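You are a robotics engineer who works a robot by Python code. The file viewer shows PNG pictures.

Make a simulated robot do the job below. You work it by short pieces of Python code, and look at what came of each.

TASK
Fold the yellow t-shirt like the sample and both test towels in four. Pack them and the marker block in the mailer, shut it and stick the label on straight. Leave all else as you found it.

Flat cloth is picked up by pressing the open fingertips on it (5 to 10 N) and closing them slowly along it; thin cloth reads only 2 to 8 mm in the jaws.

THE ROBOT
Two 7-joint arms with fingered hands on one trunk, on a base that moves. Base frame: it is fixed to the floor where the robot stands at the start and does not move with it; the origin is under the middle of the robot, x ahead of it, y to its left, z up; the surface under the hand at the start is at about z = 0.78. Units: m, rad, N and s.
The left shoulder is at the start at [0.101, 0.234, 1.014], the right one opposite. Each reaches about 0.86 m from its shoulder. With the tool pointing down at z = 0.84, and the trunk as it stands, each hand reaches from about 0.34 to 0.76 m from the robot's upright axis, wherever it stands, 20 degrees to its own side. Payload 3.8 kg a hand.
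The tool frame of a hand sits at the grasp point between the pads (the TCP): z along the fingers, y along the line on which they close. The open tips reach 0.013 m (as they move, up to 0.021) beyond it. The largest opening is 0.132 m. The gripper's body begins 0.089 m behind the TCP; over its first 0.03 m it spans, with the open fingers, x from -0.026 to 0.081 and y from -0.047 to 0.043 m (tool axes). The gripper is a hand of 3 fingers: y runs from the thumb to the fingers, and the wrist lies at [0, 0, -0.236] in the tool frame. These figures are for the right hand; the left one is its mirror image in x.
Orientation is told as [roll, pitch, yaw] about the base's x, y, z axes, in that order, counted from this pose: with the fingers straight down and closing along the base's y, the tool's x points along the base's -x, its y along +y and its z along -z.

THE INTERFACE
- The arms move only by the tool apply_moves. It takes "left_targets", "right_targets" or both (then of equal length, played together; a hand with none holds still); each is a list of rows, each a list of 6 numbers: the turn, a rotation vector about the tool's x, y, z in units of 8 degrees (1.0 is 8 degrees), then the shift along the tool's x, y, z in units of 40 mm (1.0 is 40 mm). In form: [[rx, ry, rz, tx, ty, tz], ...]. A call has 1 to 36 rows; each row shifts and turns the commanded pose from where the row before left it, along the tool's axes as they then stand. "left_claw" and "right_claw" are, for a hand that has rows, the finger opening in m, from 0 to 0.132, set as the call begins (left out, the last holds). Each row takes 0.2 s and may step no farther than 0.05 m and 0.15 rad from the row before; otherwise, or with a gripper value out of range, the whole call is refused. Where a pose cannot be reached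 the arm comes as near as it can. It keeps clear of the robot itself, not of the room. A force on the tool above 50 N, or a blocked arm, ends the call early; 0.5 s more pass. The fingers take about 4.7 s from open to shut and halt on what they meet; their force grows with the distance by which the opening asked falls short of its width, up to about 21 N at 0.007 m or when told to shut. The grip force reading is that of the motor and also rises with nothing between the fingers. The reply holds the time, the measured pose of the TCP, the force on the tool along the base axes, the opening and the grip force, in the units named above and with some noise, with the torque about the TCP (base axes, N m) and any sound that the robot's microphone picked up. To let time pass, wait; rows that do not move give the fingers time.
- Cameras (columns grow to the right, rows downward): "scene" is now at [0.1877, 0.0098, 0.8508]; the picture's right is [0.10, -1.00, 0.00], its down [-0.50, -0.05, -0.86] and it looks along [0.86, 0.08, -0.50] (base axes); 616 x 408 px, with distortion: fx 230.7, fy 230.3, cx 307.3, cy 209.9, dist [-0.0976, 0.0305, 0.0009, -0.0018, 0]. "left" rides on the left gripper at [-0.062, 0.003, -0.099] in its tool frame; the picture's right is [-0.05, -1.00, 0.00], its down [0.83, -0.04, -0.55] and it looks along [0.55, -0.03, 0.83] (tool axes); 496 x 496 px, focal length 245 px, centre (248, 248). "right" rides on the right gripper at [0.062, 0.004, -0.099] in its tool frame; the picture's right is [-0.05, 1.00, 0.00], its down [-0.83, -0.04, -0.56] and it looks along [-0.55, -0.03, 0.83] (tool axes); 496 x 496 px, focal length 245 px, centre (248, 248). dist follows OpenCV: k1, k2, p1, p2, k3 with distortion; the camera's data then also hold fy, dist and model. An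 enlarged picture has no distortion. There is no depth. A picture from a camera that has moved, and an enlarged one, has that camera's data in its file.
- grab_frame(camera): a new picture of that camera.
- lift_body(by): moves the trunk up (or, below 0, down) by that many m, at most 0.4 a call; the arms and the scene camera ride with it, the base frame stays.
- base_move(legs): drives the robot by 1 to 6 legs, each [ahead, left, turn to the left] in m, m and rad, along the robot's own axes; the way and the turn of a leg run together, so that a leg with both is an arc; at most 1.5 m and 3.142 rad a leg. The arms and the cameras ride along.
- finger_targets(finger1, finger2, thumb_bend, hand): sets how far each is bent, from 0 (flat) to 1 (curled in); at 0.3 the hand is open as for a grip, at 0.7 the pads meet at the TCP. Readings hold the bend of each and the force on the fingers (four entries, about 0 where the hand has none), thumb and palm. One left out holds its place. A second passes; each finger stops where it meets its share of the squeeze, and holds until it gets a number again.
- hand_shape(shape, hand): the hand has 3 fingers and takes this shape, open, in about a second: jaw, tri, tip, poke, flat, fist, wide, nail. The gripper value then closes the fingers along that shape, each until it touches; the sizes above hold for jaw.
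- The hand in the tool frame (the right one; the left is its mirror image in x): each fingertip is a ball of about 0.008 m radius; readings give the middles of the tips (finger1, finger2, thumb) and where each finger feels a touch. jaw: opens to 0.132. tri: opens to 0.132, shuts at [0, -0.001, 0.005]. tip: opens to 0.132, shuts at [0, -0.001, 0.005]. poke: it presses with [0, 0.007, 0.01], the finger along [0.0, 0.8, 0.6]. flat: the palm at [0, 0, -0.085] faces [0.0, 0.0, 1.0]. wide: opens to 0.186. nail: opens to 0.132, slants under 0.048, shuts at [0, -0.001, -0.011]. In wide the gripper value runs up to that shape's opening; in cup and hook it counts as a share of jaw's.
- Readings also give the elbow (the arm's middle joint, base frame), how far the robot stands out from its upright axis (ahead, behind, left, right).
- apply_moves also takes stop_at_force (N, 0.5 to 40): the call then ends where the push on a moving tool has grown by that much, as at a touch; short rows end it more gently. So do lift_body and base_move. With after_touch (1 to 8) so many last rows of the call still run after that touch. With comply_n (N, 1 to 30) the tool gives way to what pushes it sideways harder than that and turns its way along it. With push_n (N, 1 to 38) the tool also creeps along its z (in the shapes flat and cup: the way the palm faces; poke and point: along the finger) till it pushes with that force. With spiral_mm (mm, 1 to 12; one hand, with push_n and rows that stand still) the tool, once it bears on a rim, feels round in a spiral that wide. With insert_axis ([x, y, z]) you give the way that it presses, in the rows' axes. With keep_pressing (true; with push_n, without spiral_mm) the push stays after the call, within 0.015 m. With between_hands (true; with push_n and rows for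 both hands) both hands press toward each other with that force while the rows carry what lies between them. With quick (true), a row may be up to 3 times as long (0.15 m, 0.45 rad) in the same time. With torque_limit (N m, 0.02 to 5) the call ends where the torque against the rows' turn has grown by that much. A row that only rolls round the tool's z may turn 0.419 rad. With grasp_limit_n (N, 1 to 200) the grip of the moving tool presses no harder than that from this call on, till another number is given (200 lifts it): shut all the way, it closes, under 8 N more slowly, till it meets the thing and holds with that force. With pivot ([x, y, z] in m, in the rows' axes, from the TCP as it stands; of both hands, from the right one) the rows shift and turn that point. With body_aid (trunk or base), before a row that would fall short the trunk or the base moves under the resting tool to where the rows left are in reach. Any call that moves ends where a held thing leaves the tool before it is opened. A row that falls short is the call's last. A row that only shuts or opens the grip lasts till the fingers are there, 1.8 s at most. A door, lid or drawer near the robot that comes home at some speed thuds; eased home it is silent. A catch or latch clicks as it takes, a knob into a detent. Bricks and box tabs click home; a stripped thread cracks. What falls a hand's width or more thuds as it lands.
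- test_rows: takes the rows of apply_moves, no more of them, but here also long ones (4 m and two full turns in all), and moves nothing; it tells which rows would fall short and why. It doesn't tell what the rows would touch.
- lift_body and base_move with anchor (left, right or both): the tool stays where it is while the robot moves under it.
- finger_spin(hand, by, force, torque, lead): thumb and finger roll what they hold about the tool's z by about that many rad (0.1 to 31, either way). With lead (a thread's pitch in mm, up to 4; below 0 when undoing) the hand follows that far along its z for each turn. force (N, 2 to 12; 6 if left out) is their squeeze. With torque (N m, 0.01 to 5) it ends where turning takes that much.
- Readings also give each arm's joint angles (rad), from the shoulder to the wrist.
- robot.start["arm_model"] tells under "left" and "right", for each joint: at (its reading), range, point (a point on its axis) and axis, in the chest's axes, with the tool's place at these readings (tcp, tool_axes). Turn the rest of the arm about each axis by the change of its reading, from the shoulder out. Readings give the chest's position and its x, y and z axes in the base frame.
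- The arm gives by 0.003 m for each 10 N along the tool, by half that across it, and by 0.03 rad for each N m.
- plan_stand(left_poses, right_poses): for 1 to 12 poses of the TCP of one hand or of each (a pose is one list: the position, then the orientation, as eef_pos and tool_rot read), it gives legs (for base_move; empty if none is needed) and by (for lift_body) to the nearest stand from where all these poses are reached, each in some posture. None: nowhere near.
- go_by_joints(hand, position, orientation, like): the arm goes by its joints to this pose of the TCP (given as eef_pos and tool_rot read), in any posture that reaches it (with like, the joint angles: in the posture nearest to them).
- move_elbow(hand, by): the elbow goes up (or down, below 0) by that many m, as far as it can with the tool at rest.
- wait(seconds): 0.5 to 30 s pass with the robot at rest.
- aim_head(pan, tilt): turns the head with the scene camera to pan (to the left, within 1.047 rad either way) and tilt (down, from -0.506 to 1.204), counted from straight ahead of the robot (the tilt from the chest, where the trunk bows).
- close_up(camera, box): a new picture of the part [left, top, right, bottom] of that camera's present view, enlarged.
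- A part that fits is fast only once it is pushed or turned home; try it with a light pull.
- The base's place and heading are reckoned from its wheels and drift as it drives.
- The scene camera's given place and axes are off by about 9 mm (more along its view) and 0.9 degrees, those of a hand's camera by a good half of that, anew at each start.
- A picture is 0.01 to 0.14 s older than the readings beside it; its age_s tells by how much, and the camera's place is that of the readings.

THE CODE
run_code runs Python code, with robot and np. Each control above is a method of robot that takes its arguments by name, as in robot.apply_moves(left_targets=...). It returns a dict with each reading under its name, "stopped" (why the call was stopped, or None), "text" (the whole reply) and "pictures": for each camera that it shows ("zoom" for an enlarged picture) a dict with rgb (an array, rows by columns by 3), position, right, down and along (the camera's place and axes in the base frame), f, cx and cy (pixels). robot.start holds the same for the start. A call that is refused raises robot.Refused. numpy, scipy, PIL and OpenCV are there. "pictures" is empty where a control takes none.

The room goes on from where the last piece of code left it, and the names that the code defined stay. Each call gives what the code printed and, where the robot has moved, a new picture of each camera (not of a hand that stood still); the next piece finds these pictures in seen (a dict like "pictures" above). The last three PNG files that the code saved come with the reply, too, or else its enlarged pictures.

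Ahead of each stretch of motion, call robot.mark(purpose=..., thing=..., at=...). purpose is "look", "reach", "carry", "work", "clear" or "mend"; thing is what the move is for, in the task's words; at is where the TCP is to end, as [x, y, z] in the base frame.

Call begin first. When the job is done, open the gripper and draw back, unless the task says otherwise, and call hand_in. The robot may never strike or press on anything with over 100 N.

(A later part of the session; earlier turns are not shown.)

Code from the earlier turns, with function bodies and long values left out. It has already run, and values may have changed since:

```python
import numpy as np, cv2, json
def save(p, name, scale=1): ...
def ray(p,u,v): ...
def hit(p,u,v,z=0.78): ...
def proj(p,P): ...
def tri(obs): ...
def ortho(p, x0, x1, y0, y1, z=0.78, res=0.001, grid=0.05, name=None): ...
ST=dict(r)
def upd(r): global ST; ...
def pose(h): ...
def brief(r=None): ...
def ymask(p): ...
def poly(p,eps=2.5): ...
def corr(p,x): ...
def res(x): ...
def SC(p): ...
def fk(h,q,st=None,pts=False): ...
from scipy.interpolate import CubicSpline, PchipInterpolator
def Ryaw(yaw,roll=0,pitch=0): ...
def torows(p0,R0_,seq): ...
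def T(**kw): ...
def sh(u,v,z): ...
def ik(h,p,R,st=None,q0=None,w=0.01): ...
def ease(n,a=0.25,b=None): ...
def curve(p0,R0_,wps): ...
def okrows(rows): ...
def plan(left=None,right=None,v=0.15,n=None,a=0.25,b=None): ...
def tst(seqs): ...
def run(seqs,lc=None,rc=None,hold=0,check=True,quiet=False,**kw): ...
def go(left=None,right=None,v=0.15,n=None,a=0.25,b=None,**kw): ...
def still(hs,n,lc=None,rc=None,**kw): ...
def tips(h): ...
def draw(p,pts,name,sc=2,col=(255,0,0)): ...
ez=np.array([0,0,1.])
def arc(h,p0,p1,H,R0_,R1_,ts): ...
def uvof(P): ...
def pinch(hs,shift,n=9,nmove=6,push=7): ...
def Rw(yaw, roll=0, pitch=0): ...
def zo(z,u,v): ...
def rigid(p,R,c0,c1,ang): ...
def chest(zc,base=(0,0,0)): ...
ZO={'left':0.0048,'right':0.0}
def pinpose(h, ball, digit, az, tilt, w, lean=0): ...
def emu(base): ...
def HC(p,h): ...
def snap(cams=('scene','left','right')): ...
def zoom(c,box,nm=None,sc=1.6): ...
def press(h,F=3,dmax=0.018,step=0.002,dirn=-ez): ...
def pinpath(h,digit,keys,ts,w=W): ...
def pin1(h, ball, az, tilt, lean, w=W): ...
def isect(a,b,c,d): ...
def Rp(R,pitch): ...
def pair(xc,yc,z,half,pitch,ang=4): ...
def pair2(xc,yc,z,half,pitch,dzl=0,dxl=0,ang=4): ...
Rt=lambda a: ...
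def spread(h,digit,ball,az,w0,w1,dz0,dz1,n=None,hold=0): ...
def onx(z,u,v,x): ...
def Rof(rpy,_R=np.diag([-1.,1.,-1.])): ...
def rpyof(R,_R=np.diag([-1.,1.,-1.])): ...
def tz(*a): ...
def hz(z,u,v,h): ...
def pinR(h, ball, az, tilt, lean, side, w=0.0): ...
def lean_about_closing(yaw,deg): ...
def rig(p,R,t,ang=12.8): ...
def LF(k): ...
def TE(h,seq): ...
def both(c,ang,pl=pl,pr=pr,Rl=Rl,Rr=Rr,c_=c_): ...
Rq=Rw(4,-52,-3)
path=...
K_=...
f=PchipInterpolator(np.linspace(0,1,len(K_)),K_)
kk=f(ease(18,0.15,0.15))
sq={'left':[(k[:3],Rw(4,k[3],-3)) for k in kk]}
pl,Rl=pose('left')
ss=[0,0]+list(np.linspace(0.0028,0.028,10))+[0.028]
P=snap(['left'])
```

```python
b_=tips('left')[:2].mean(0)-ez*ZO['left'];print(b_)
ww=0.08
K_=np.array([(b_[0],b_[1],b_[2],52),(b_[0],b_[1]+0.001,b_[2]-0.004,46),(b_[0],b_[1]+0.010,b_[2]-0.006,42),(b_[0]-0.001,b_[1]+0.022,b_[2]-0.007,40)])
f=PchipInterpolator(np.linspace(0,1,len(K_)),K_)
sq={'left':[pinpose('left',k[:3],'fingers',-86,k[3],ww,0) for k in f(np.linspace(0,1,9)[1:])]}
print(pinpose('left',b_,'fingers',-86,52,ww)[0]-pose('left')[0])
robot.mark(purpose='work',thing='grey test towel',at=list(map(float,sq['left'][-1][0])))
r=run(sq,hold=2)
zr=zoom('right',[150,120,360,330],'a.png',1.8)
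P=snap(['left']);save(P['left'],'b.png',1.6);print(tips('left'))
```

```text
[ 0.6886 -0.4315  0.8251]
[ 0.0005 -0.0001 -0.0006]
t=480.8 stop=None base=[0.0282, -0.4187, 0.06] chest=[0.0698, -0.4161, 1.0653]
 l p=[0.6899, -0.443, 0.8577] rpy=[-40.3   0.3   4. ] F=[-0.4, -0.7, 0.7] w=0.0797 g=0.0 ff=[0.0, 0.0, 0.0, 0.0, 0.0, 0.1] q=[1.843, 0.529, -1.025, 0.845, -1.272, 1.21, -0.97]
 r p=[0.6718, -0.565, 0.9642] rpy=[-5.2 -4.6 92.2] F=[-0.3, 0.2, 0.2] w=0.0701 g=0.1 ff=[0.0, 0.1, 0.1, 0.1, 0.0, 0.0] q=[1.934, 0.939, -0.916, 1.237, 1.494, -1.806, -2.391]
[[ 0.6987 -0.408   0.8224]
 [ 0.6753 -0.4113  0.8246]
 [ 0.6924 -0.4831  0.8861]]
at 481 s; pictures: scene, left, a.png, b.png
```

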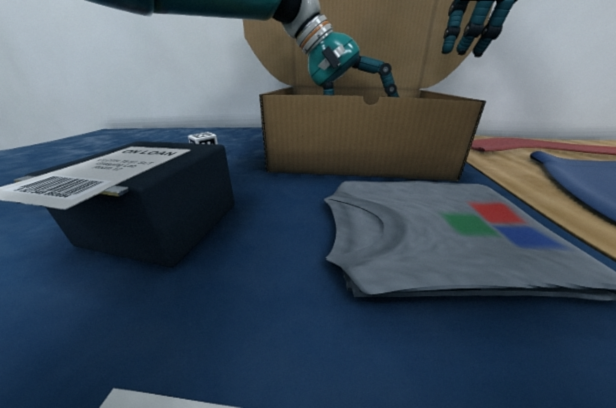

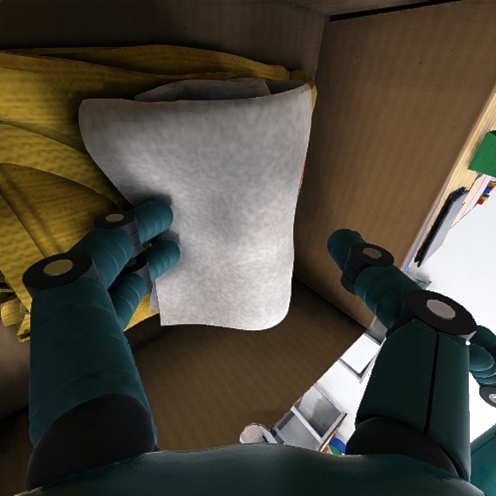

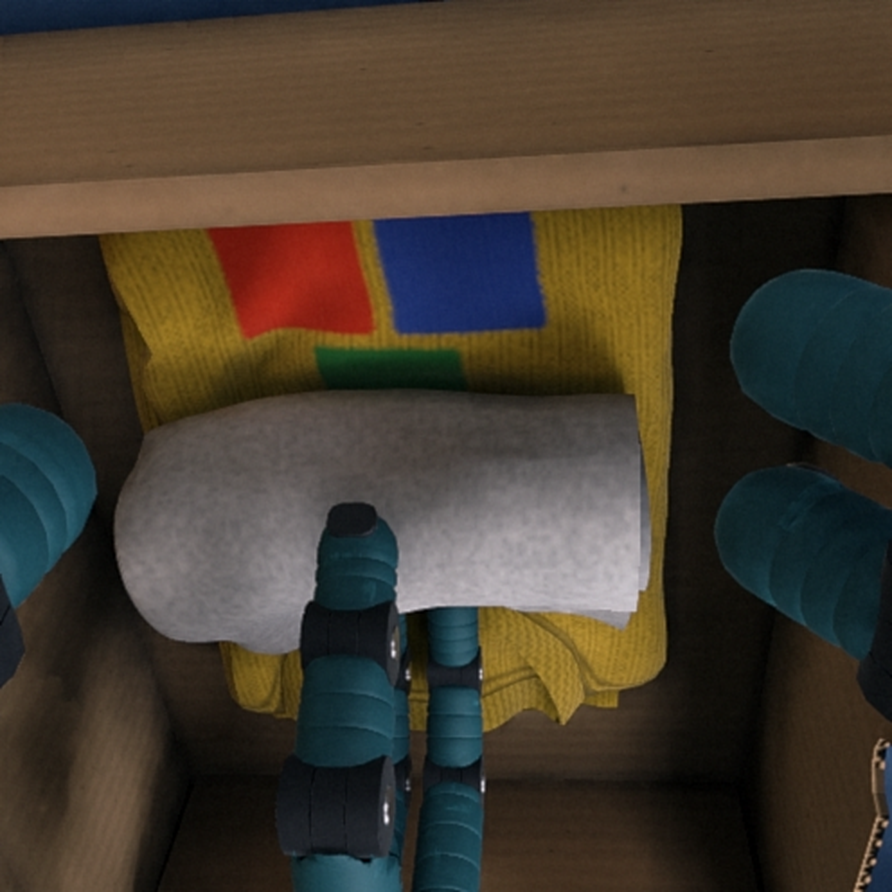

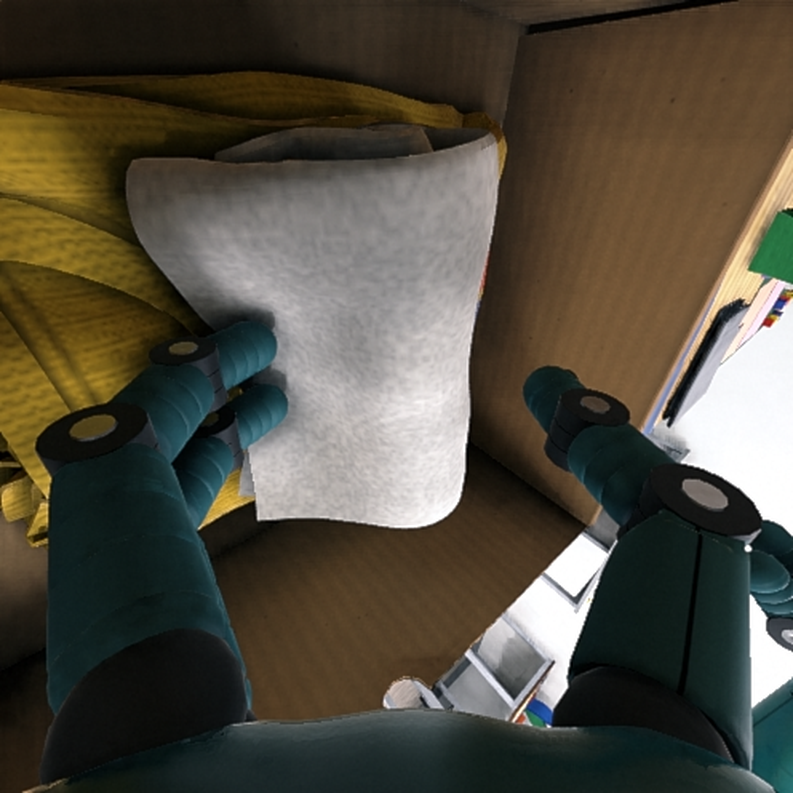

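```python
pL=P['left'];pL['sc']=1.6
for h in (0.82,0.83,0.84,0.85,0.86,0.87): print(h,'right flank',hz(zr,400,391,h).round(3),'near end',hz(zr,637,395,h).round(3),hz(zr,637,610,h).round(3),'apex(left cam)',hz(pL,470,380,h).round(3))
print(tz((zr,637,610),(pL,257,520)))
print(zr['position'],pL['position'])
# reach of the hand-over
RL=Rw(4,-80,-3);RR=Rw(4,75,-3)
print(T(left=[(np.array([0.686,-0.43,0.90]),Rw(4,-40,-3)),(np.array([0.682,-0.41,0.96]),Rw(4,-60,-3)),(np.array([0.68,-0.40,0.985]),RL)],right=[(np.array([0.675,-0.57,0.975]),Rw(60,20,-4)),(np.array([0.678,-0.55,0.98]),Rw(30,50,-3)),(np.array([0.68,-0.50,0.975]),RR)]))
```

```text
0.82 right flank [ 0.69  -0.492  0.82 ] near end [ 0.628 -0.493  0.82 ] [ 0.62  -0.418  0.82 ] apex(left cam) [ 0.652 -0.531  0.82 ]
0.83 right flank [ 0.689 -0.498  0.83 ] near end [ 0.629 -0.499  0.83 ] [ 0.621 -0.427  0.83 ] apex(left cam) [ 0.661 -0.516  0.83 ]
0.84 right flank [ 0.688 -0.504  0.84 ] near end [ 0.631 -0.504  0.84 ] [ 0.623 -0.436  0.84 ] apex(left cam) [ 0.669 -0.502  0.84 ]
0.85 right flank [ 0.686 -0.51   0.85 ] near end [ 0.632 -0.51   0.85 ] [ 0.625 -0.445  0.85 ] apex(left cam) [ 0.678 -0.487  0.85 ]
0.86 right flank [ 0.685 -0.515  0.86 ] near end [ 0.633 -0.516  0.86 ] [ 0.627 -0.454  0.86 ] apex(left cam) [ 0.687 -0.472  0.86 ]
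0.87 right flank [ 0.684 -0.521  0.87 ] near end [ 0.635 -0.522  0.87 ] [ 0.628 -0.463  0.87 ] apex(left cam) [ 0.696 -0.458  0.87 ]
(array([ 0.6175, -0.4119,  0.8151]), [2.859751690385823, 2.521319357373937])
[ 0.6618 -0.6327  1.0604] [ 0.749  -0.3716  0.9289]
every row is in reach
left fingertips at the last pose, as now bent (base frame): [[0.691, -0.397, 0.936], [0.667, -0.397, 0.938], [0.68, -0.413, 1.032]]
right fingertips at the last pose, as now bent (base frame): [[0.663, -0.485, 1.014], [0.687, -0.484, 1.016], [0.685, -0.508, 0.932]]
at 481 s; pictures: scene
```

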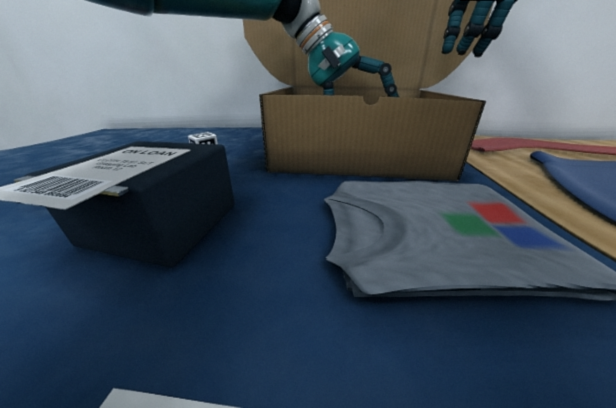

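```python
b_=tips('left')[:2].mean(0)-ez*ZO['left']
K_=np.array([(b_[0],b_[1],b_[2],40),(0.688,-0.420,0.8195,36),(0.6885,-0.429,0.824,28),(0.6885,-0.429,0.827,20)])
f=PchipInterpolator(np.linspace(0,1,len(K_)),K_)
sq={'left':[pinpose('left',k[:3],'fingers',-86,k[3],0.08,0) for k in f(np.linspace(0,1,7)[1:])]}
robot.mark(purpose='mend',thing='grey test towel',at=[0.689,-0.453,0.846])
r=run(sq,quiet=True)
pl,Rl=pose('left')
ss=list(np.linspace(0.002,0.022,11))+[0.022]*2
r=run({'left':[(pl+Rl[:,1]*s,Rl) for s in ss]},lc=0.0)
print(ST['left_fingertips'])
zr=zoom('right',[150,120,360,330],'a.png',1.8)
```

```text
t=485.7 stop=None base=[0.0282, -0.4187, 0.06] chest=[0.0699, -0.416, 1.0653]
 l p=[0.6901, -0.4519, 0.8446] rpy=[-19.8  -0.4   4. ] F=[-0.3, 0.0, 0.6] w=0.0153 g=0.1 ff=[0.0, 0.0, 0.0, 0.0, 0.0, 0.0] q=[2.028, 0.323, -1.204, 0.572, -1.408, 1.37, -0.909]
 r p=[0.6719, -0.5649, 0.9641] rpy=[-5.2 -4.6 92.2] F=[-0.3, 0.2, 0.2] w=0.0701 g=0.1 ff=[0.1, 0.0, 0.0, 0.0, 0.0, 0.0] q=[1.934, 0.939, -0.916, 1.237, 1.494, -1.806, -2.391]
[[-0.0129, 0.0127, 0.006], [0.0124, 0.0143, 0.0059], [0.0, -0.0228, 0.0053]]
at 486 s; pictures: scene, left, a.png
```

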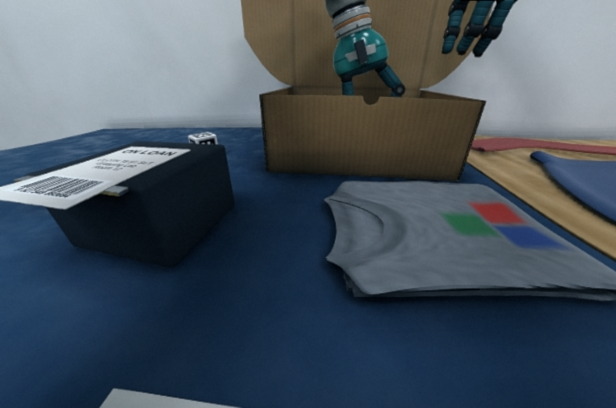

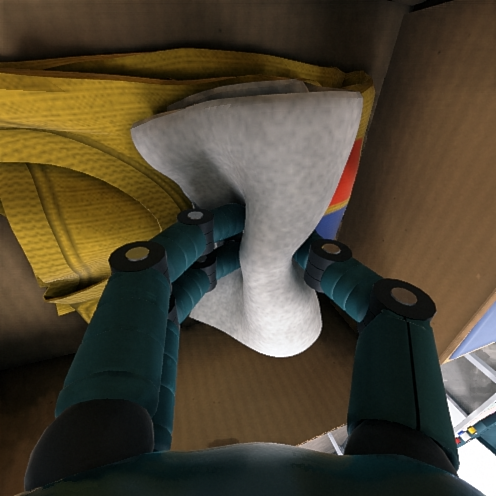

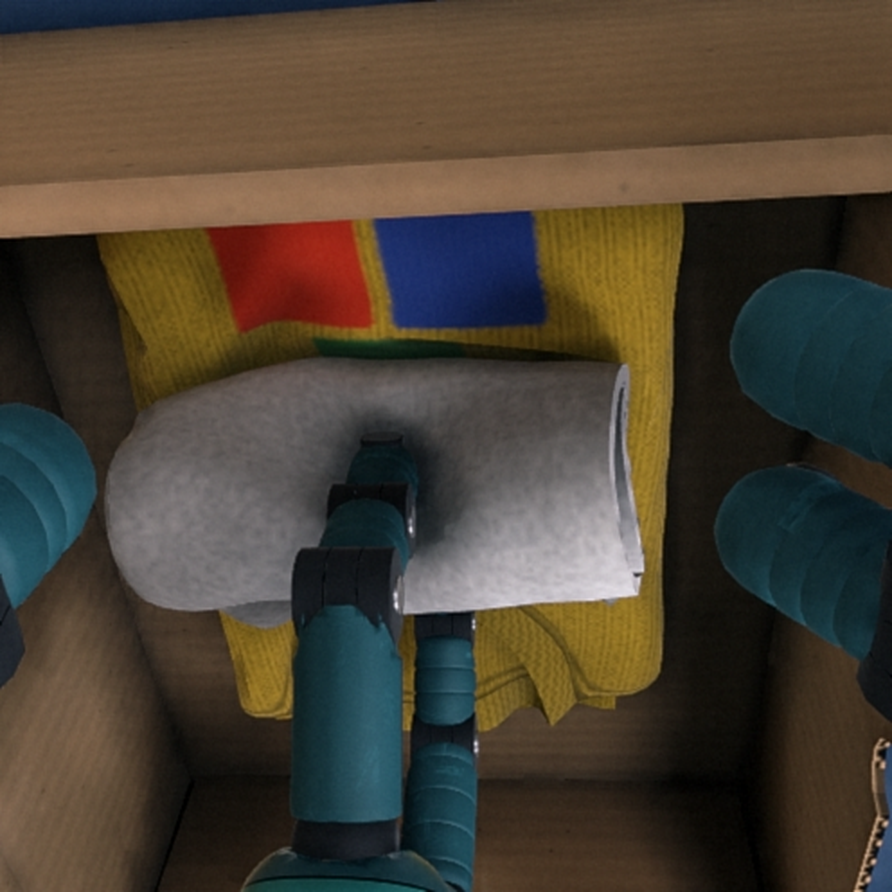

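```python
r=still(['left'],3,lc=0.0)
assert ST['left_gripper_force']>12
pl,Rl=pose('left')
RL=Rw(4,-78,-3);RR=Rw(4,72,-3)
sq=plan(left=[(pl+np.array([0,0.004,0.04]),Rl),(np.array([0.684,-0.42,0.94]),Rw(4,-42,-3)),(np.array([0.68,-0.40,0.985]),RL)],right=[(np.array([0.675,-0.575,0.985]),Rw(60,22,-4)),(np.array([0.678,-0.56,0.988]),Rw(30,50,-3)),(np.array([0.68,-0.525,0.985]),RR)],n=18)
print(tst(sq))
r=run(sq,rc=0.06)
zs_=zoom('scene',[290,0,490,110],'a.png',1.8)
```

```text
t=487.7 stop=None base=[0.0282, -0.4187, 0.06] chest=[0.0699, -0.4161, 1.0653]
 l p=[0.69, -0.4521, 0.8447] rpy=[-19.8  -0.4   4. ] F=[-0.3, -0.1, 0.3] w=0.0141 g=21.0 ff=[0.0, 0.0, 0.0, 0.0, 0.0, 0.1] q=[2.028, 0.323, -1.204, 0.571, -1.408, 1.37, -0.909]
 r p=[0.6719, -0.5649, 0.9641] rpy=[-5.2 -4.6 92.2] F=[-0.2, 0.2, 0.1] w=0.0701 g=0.0 ff=[0.0, 0.0, 0.0, 0.0, 0.1, 0.0] q=[1.934, 0.939, -0.916, 1.237, 1.494, -1.806, -2.391]
['every row is in reach']
t=491.7 stop=None base=[0.0282, -0.4187, 0.06] chest=[0.0695, -0.4159, 1.0661]
 l p=[0.6807, -0.3997, 0.9849] rpy=[-78.    1.1   0.9] F=[-0.3, -0.7, -0.2] w=0.0144 g=20.5 ff=[0.0, 0.0, 0.1, 0.0, 0.0, 0.1] q=[1.625, 0.663, -0.623, 0.951, -0.871, 1.227, -1.234]
 r p=[0.6801, -0.5252, 0.9856] rpy=[72.  -6.7  1.7] F=[-0.3, 0.0, -0.2] w=0.0598 g=0.1 ff=[0.1, 0.1, 0.0, 0.0, 0.1, 0.0] q=[1.454, 0.965, -0.463, 1.1, 2.248, -1.363, -1.311]
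at 492 s; pictures: scene, right, left, a.png
```

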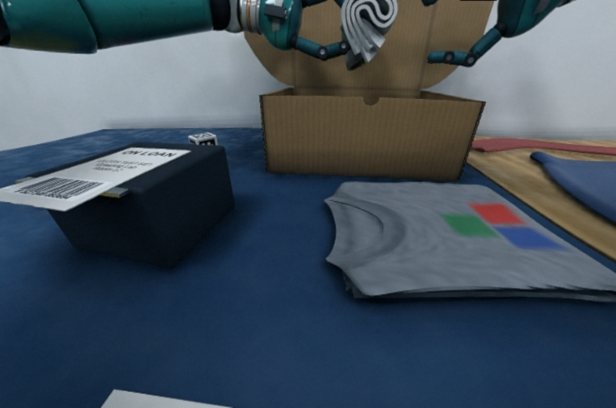

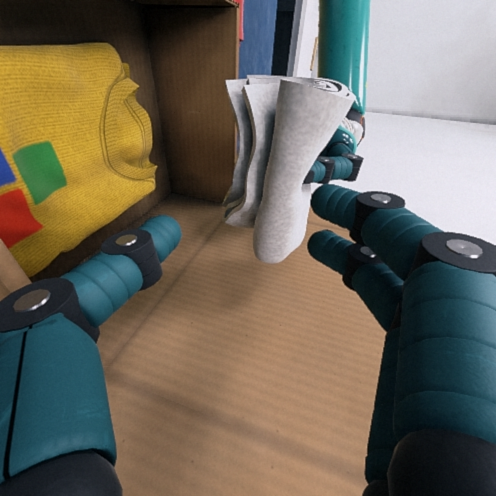

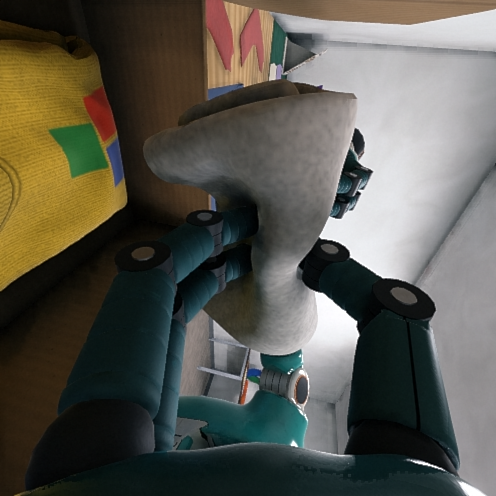

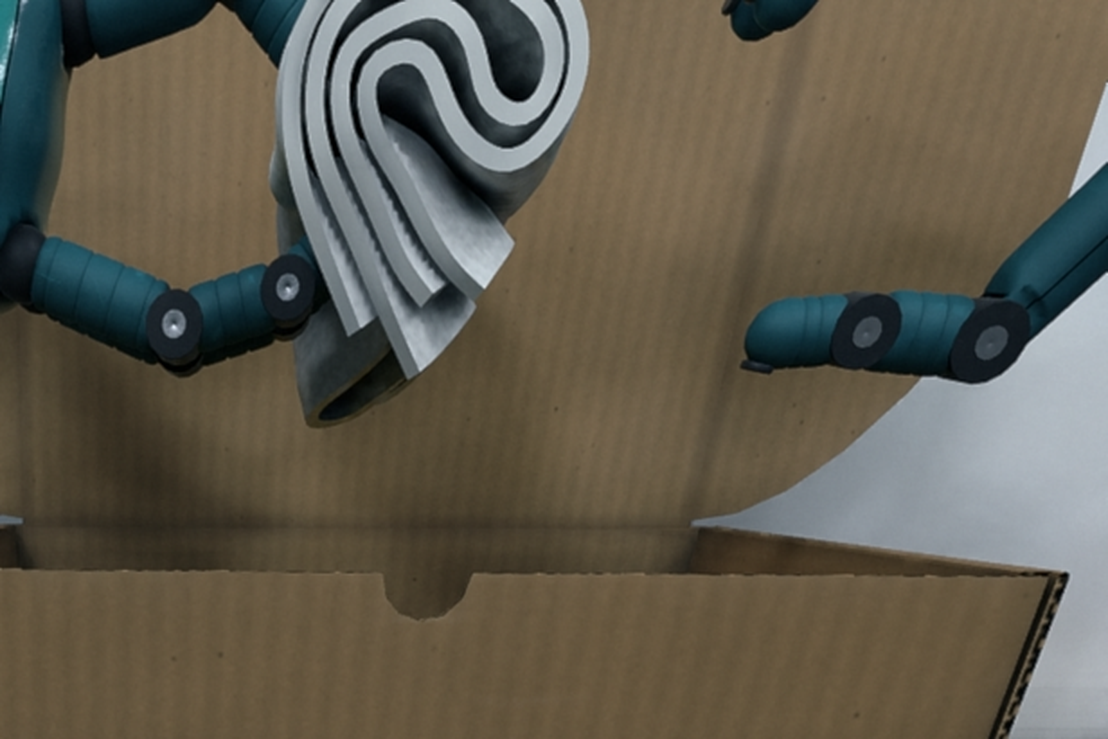

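```python
robot.mark(purpose='look',thing='grey test towel',at=list(map(float,pose('right')[0])))
r=upd(robot.aim_head(pan=0.02,tilt=0.05))
P=snap()
zs_=zoom('scene',[270,90,430,210],'a.png',1.8)
zr=zoom('right',[190,60,400,270],'b.png',1.8)
print(tips('left'),tips('right'))
```

```text
[[ 0.6921 -0.4014  0.9799]
 [ 0.6681 -0.4039  0.9819]
 [ 0.6815 -0.409   1.0082]] [[ 0.6643 -0.5091  1.0182]
 [ 0.687  -0.5087  1.0213]
 [ 0.6855 -0.5335  0.9476]]
at 493 s; pictures: scene, a.png, b.png
```

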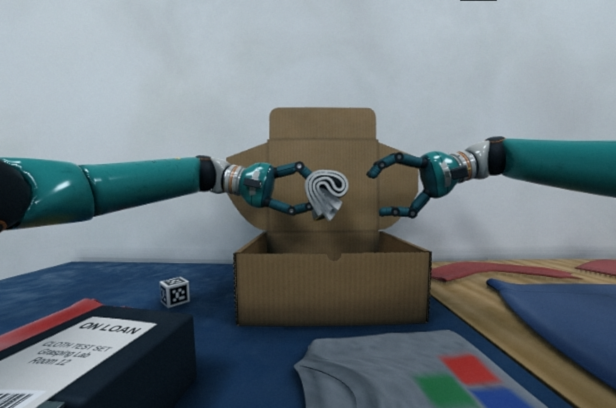

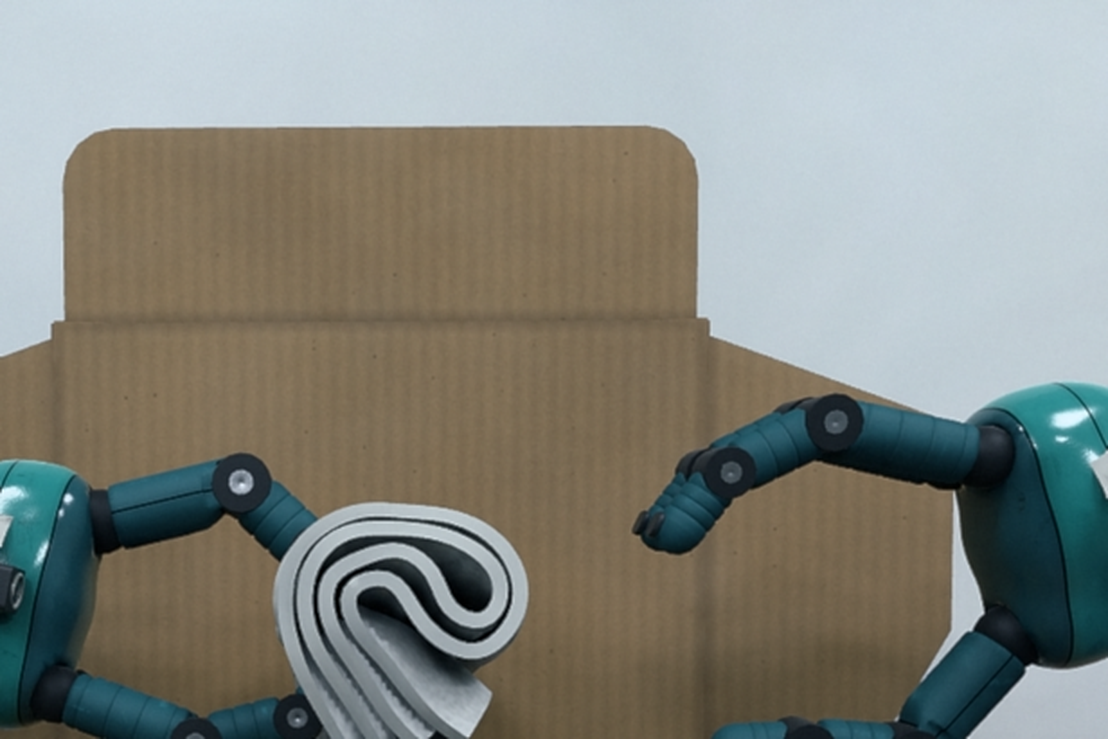

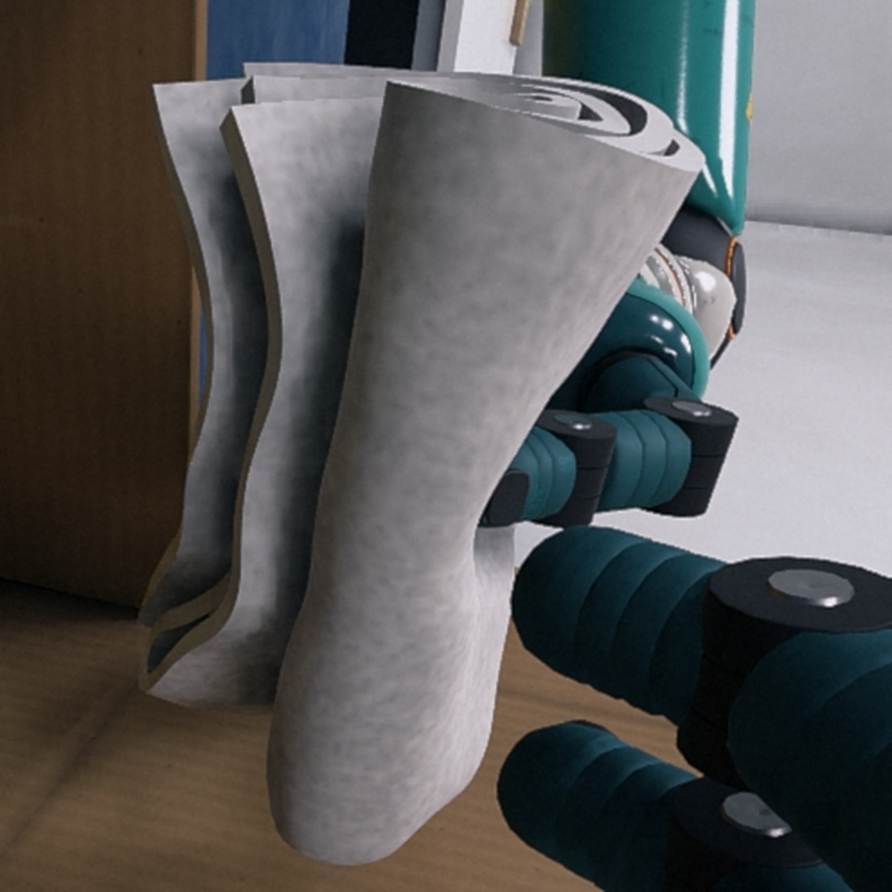

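```python
P=snap(['scene','left','right'])
for k in P: save(P[k],'cur_'+k+'.png',2)
print(pose('left')); print(pose('right')); print(tips('left')); print(tips('right'))
```

```text
(array([ 0.6807, -0.3999,  0.9846]), array([[-0.9997, -0.0219,  0.0117],
       [-0.016 ,  0.2079, -0.978 ],
       [ 0.019 , -0.9779, -0.2082]]))
(array([ 0.6802, -0.5254,  0.9854]), array([[-0.9925, -0.1221,  0.0081],
       [-0.0298,  0.3051,  0.9518],
       [-0.1187,  0.9444, -0.3065]]))
[[ 0.6921 -0.4014  0.9799]
 [ 0.6681 -0.4039  0.9819]
 [ 0.6815 -0.409   1.0082]]
[[ 0.6643 -0.5091  1.0182]
 [ 0.687  -0.5087  1.0213]
 [ 0.6855 -0.5335  0.9476]]
at 493 s; pictures: cur_scene.png, cur_left.png, cur_right.png
```

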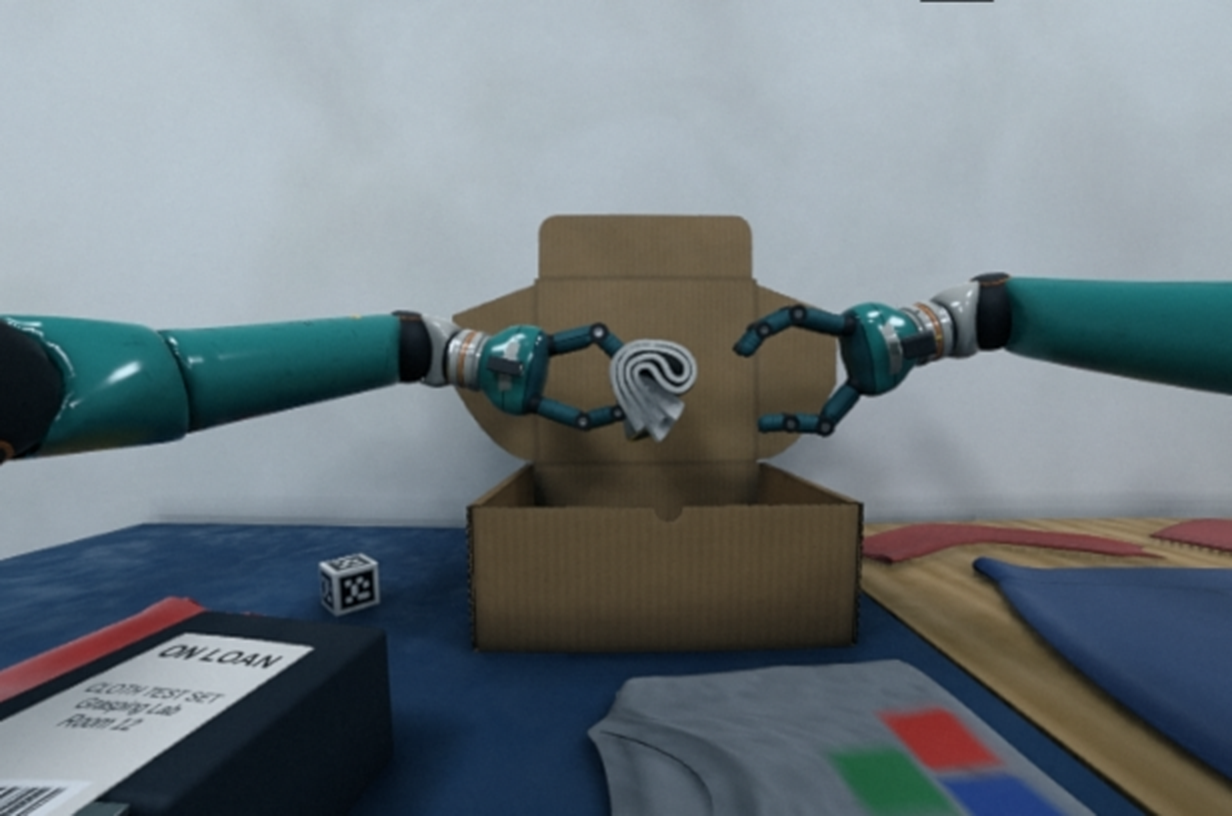

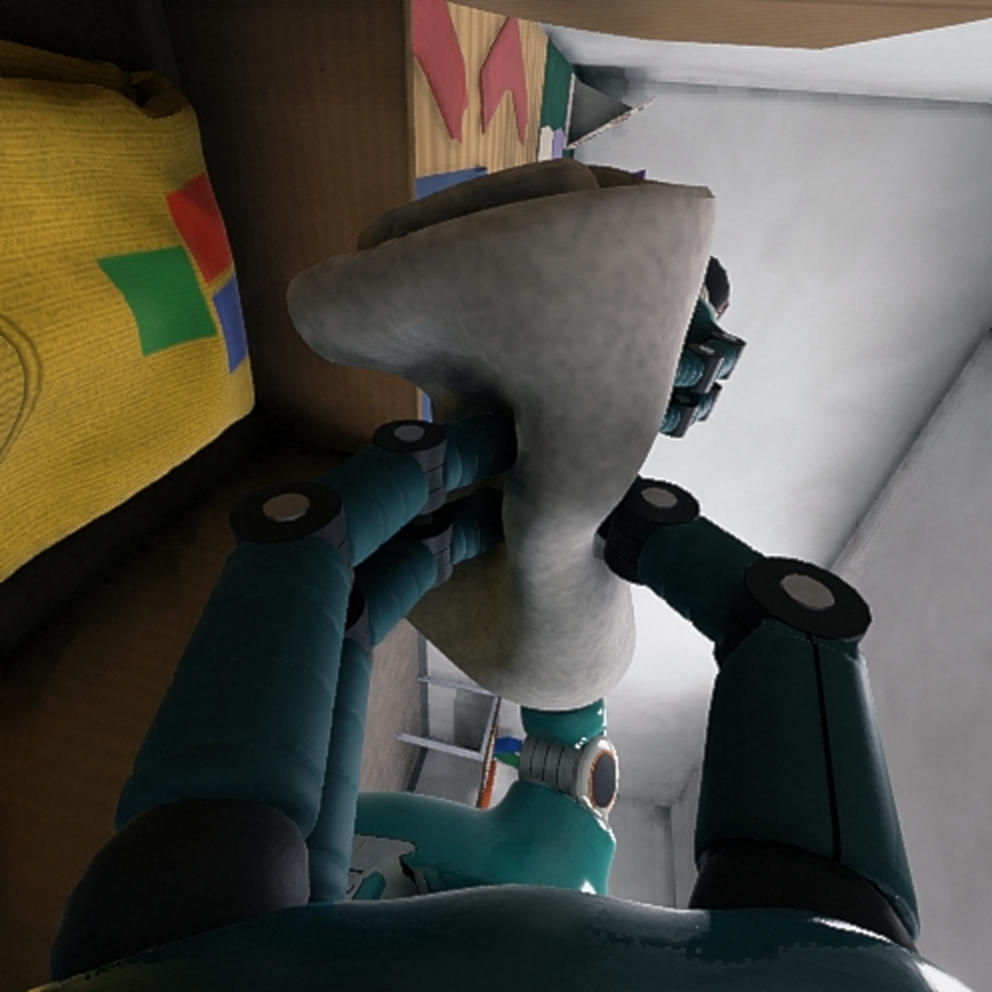

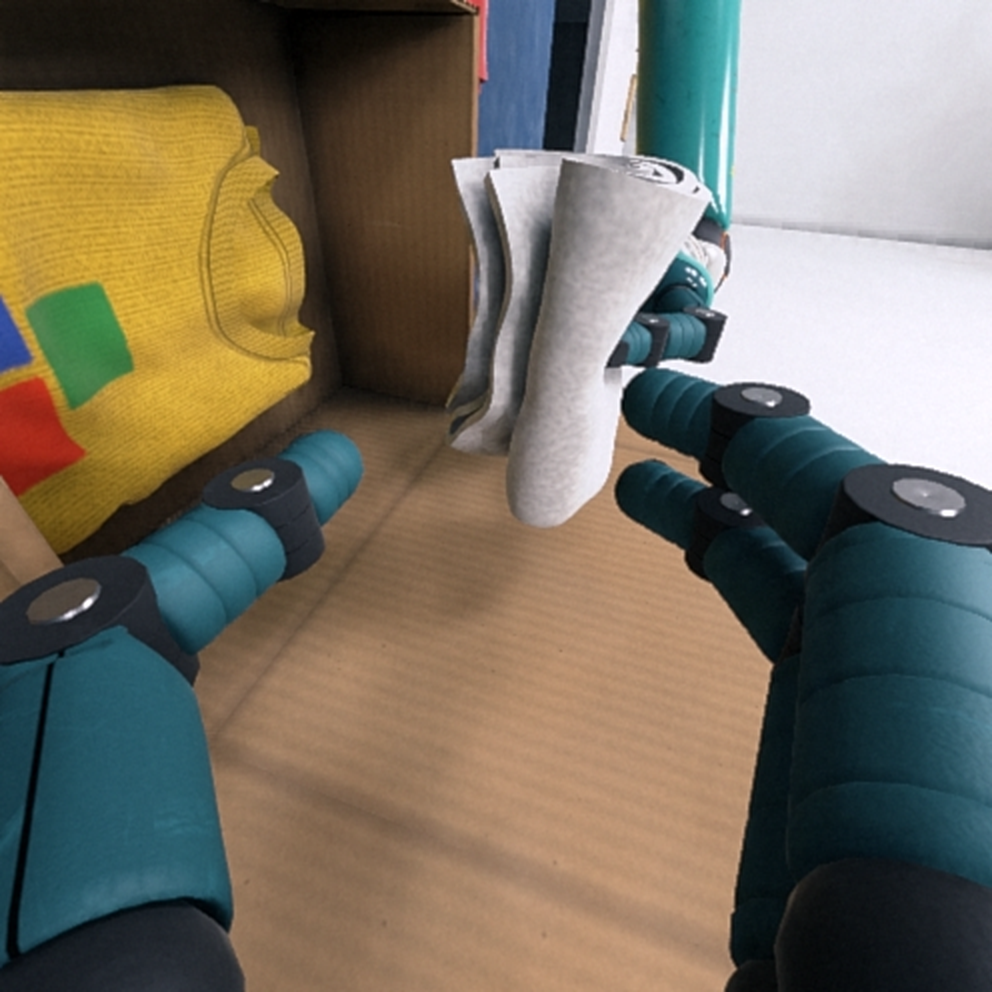

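```python
zs_=zoom('scene',[285,150,395,235],'zs_.png',1.6)
zr=zoom('right',[200,60,400,280],'zr.png',1.6)
print(zs_.keys())
print(zs_['rgb'].shape, zr['rgb'].shape)
```

```text
dict_keys(['position', 'right', 'down', 'along', 'f', 'cx', 'cy', 'age_s', 'rgb', 'sc'])
(411, 616, 3) (496, 496, 3)
at 493 s; pictures: zs_.png, zr.png
```

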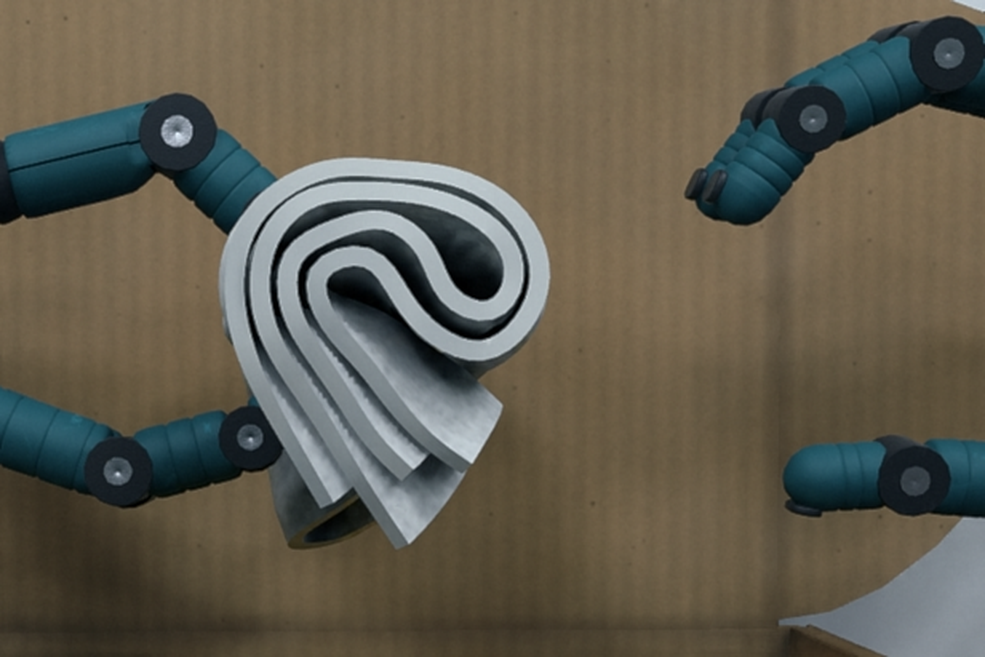

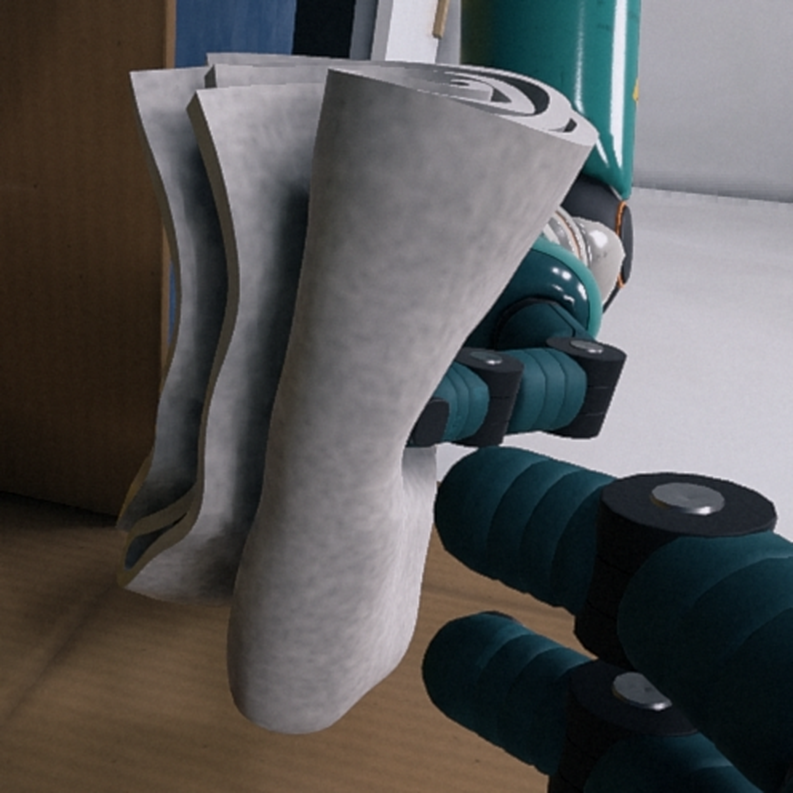

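```python
print(tz((zs_,468,467),(zr,194,98)))
print(tz((zs_,402,544),(zr,133,72)))
print(tz((zs_,405,476),(zr,208,66)))
xn=0.622
for nm,(u,v) in dict(out=(549,275),top=(370,160),topr=(490,185),bot=(480,360),hole=(475,280),inner=(350,275),left=(220,270),ic=(468,467)).items():
    print(nm,onx(zs_,u,v,xn).round(4))
print('mid edge', onx(zs_,502,405,0.69).round(4))
# right-cam rays hitting the plane x=0.68 along the silhouettes
for nm,pts in dict(rollL=[(318,150),(305,250),(290,340),(275,420),(262,500),(240,580),(230,660)],rollR=[(560,200),(500,290),(450,370),(405,445),(403,470)],edge=[(215,180),(232,270),(222,350),(207,410),(200,480)]).items():
    print(nm)
    for u,v in pts:
        a=np.array(zr['position']); b=hit(zr,u/1.6,v/1.6,0.7)
        d=b-a
        # sign so that it points toward +y
        if d[1]<0:d=-d
        print('  ',[ (a+d*(y-a[1])/d[1]).round(4).tolist() for y in (-0.45,-0.43)])
print(zr['position'])
```

```text
(array([ 0.623 , -0.4419,  0.9543]), [2.253976650772241, 2.8254707706166755])
(array([ 0.62  , -0.4271,  0.9369]), [3.1422709106860958, 3.6647718112472734])
(array([ 0.618 , -0.4277,  0.9523]), [3.0777641772756565, 3.621385337418218])
out [ 0.622  -0.4596  0.998 ]
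top [ 0.622  -0.4198  1.0242]
topr [ 0.622  -0.4465  1.0182]
bot [ 0.622  -0.4443  0.9792]
hole [ 0.622  -0.4432  0.9971]
inner [ 0.622  -0.4152  0.9985]
left [ 0.622  -0.3859  1.    ]
ic [ 0.622  -0.4416  0.9551]
mid edge [ 0.69   -0.4547  0.9686]
rollL
   [[0.6286, -0.45, 0.9788], [0.6296, -0.43, 0.9747]]
   [[0.6441, -0.45, 0.9786], [0.6469, -0.43, 0.9745]]
   [[0.6597, -0.45, 0.9778], [0.6643, -0.43, 0.9736]]
   [[0.6752, -0.45, 0.9767], [0.6816, -0.43, 0.9723]]
   [[0.6924, -0.45, 0.9758], [0.7008, -0.43, 0.9714]]
   [[0.712, -0.45, 0.9728], [0.7227, -0.43, 0.968]]
   [[0.7335, -0.45, 0.9724], [0.7467, -0.43, 0.9675]]
rollR
   [[0.6321, -0.45, 1.0194], [0.6336, -0.43, 1.02]]
   [[0.6465, -0.45, 1.0135], [0.6496, -0.43, 1.0134]]
   [[0.6608, -0.45, 1.0081], [0.6655, -0.43, 1.0074]]
   [[0.6758, -0.45, 1.0028], [0.6823, -0.43, 1.0014]]
   [[0.6807, -0.45, 1.0033], [0.6878, -0.43, 1.0021]]
edge
   [[0.6347, -0.45, 0.9609], [0.6364, -0.43, 0.9547]]
   [[0.6489, -0.45, 0.9654], [0.6523, -0.43, 0.9597]]
   [[0.6634, -0.45, 0.9646], [0.6685, -0.43, 0.9588]]
   [[0.6755, -0.45, 0.9624], [0.682, -0.43, 0.9564]]
   [[0.6906, -0.45, 0.9619], [0.6988, -0.43, 0.9558]]
[ 0.6199 -0.6217  1.0142]
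at 493 s; pictures: none, as the robot has not moved
```

```python
Rr=Rw(4,72,-3)
def tcp_for_thumb(ball,R,w): return np.array(ball)-R@np.array([0,-(w/2+0.0085),0.004])
pA=tcp_for_thumb([0.687,-0.478,0.9735],Rr,0.038)
print(pA)
robot.mark(purpose='reach',thing='grey test towel (fold)',at=tcp_for_thumb([0.685,-0.445,0.972],Rr,0.038).tolist())
r=go(right=[(pA,Rr)],n=6,rc=0.038)
print(tips('right'))
zs_=zoom('scene',[285,150,395,235],'zs_.png',1.6)
zr=zoom('right',[150,60,400,310],'zr.png',1.6)
```

```text
[ 0.6837 -0.4733  1.0007]
t=495.0 stop=None base=[0.0282, -0.4187, 0.06] chest=[0.0695, -0.416, 1.0661]
 l p=[0.6807, -0.3999, 0.9846] rpy=[-78.    1.1   0.9] F=[-0.2, -0.7, -0.3] w=0.0144 g=21.5 ff=[0.0, 0.0, 0.0, 0.1, 0.0, 0.0] q=[1.625, 0.663, -0.623, 0.951, -0.871, 1.227, -1.234]
 r p=[0.6838, -0.4733, 1.0006] rpy=[72.  -6.7  1.2] F=[-0.2, 0.0, 0.0] w=0.0382 g=0.0 ff=[0.0, 0.0, 0.0, 0.0, 0.0, 0.0] q=[1.513, 0.899, -0.489, 1.141, 2.183, -1.279, -1.222]
[[ 0.6686 -0.4614  1.0225]
 [ 0.6925 -0.4598  1.026 ]
 [ 0.687  -0.4784  0.9725]]
at 495 s; pictures: scene, right, zs_.png, zr.png
```

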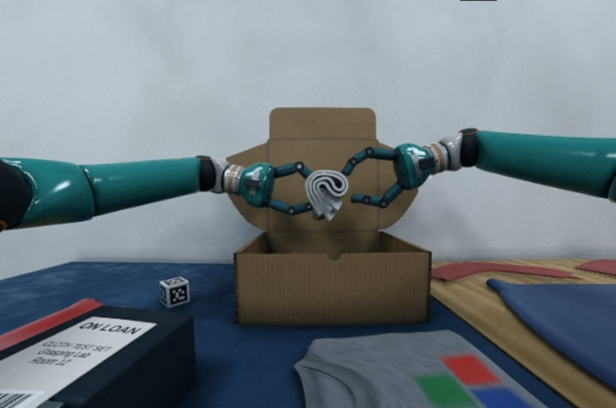

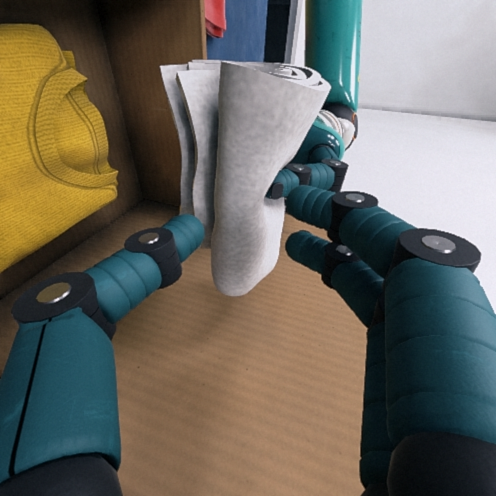

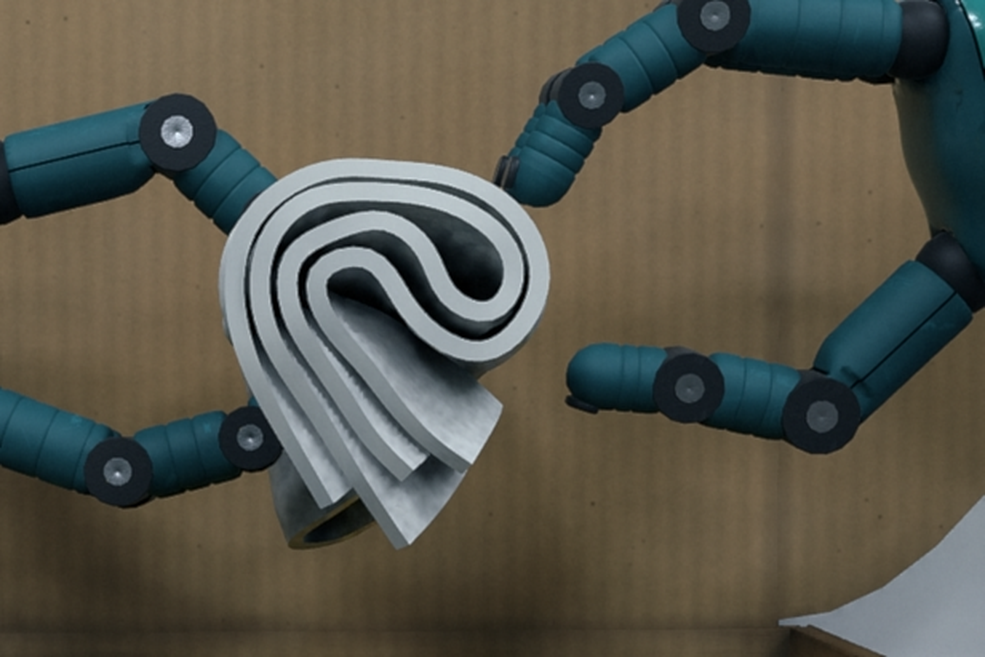

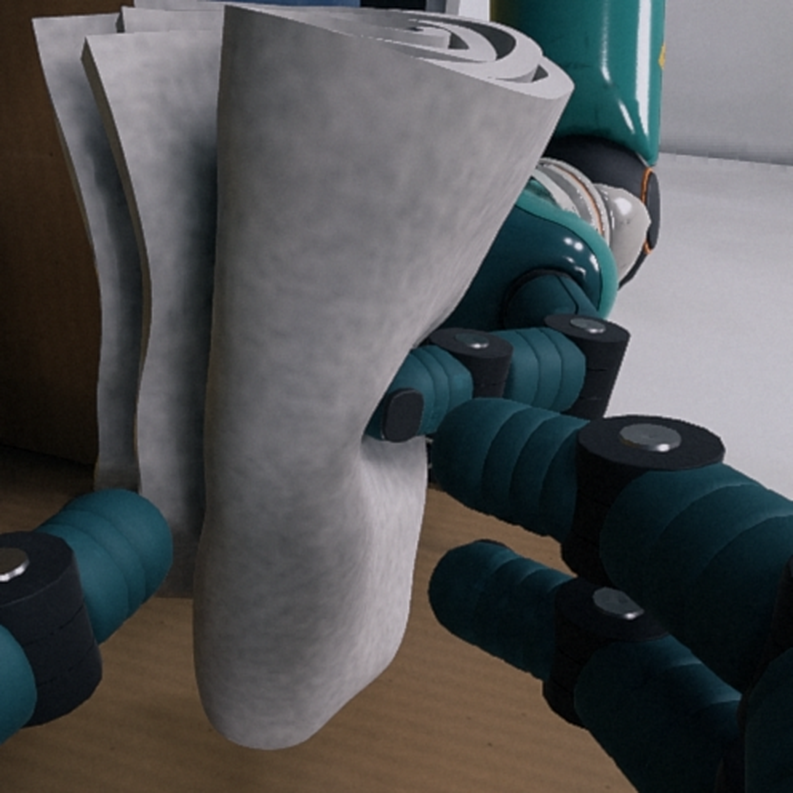

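```python
pB=tcp_for_thumb([0.6855,-0.444,0.9705],Rr,0.038)
pm=tcp_for_thumb([0.6865,-0.462,0.9705],Rr,0.038)
r=go(right=[(pm,Rr),(pB,Rr)],n=6)
print(tips('right'))
zs_=zoom('scene',[285,150,395,235],'zs_.png',1.6)
zr=zoom('right',[150,60,400,310],'zr.png',1.6)
```

```text
t=496.5 stop=None base=[0.0282, -0.4187, 0.06] chest=[0.0695, -0.416, 1.0661]
 l p=[0.6808, -0.3995, 0.9848] rpy=[-78.    1.1   0.9] F=[-0.2, 0.4, 0.2] w=0.0146 g=20.7 ff=[0.1, 0.1, 0.0, 0.0, 0.0, 0.1] q=[1.625, 0.663, -0.623, 0.951, -0.871, 1.227, -1.234]
 r p=[0.6824, -0.4391, 0.9969] rpy=[71.9 -6.8  1.2] F=[-0.3, -1.0, -0.4] w=0.0386 g=0.1 ff=[0.0, 0.0, 0.1, 0.1, 0.0, 0.0] q=[1.527, 0.846, -0.508, 1.166, 2.14, -1.223, -1.185]
[[ 0.6671 -0.4271  1.0187]
 [ 0.6911 -0.4256  1.0223]
 [ 0.6857 -0.4441  0.9687]]
at 497 s; pictures: scene, right, zs_.png, zr.png
```

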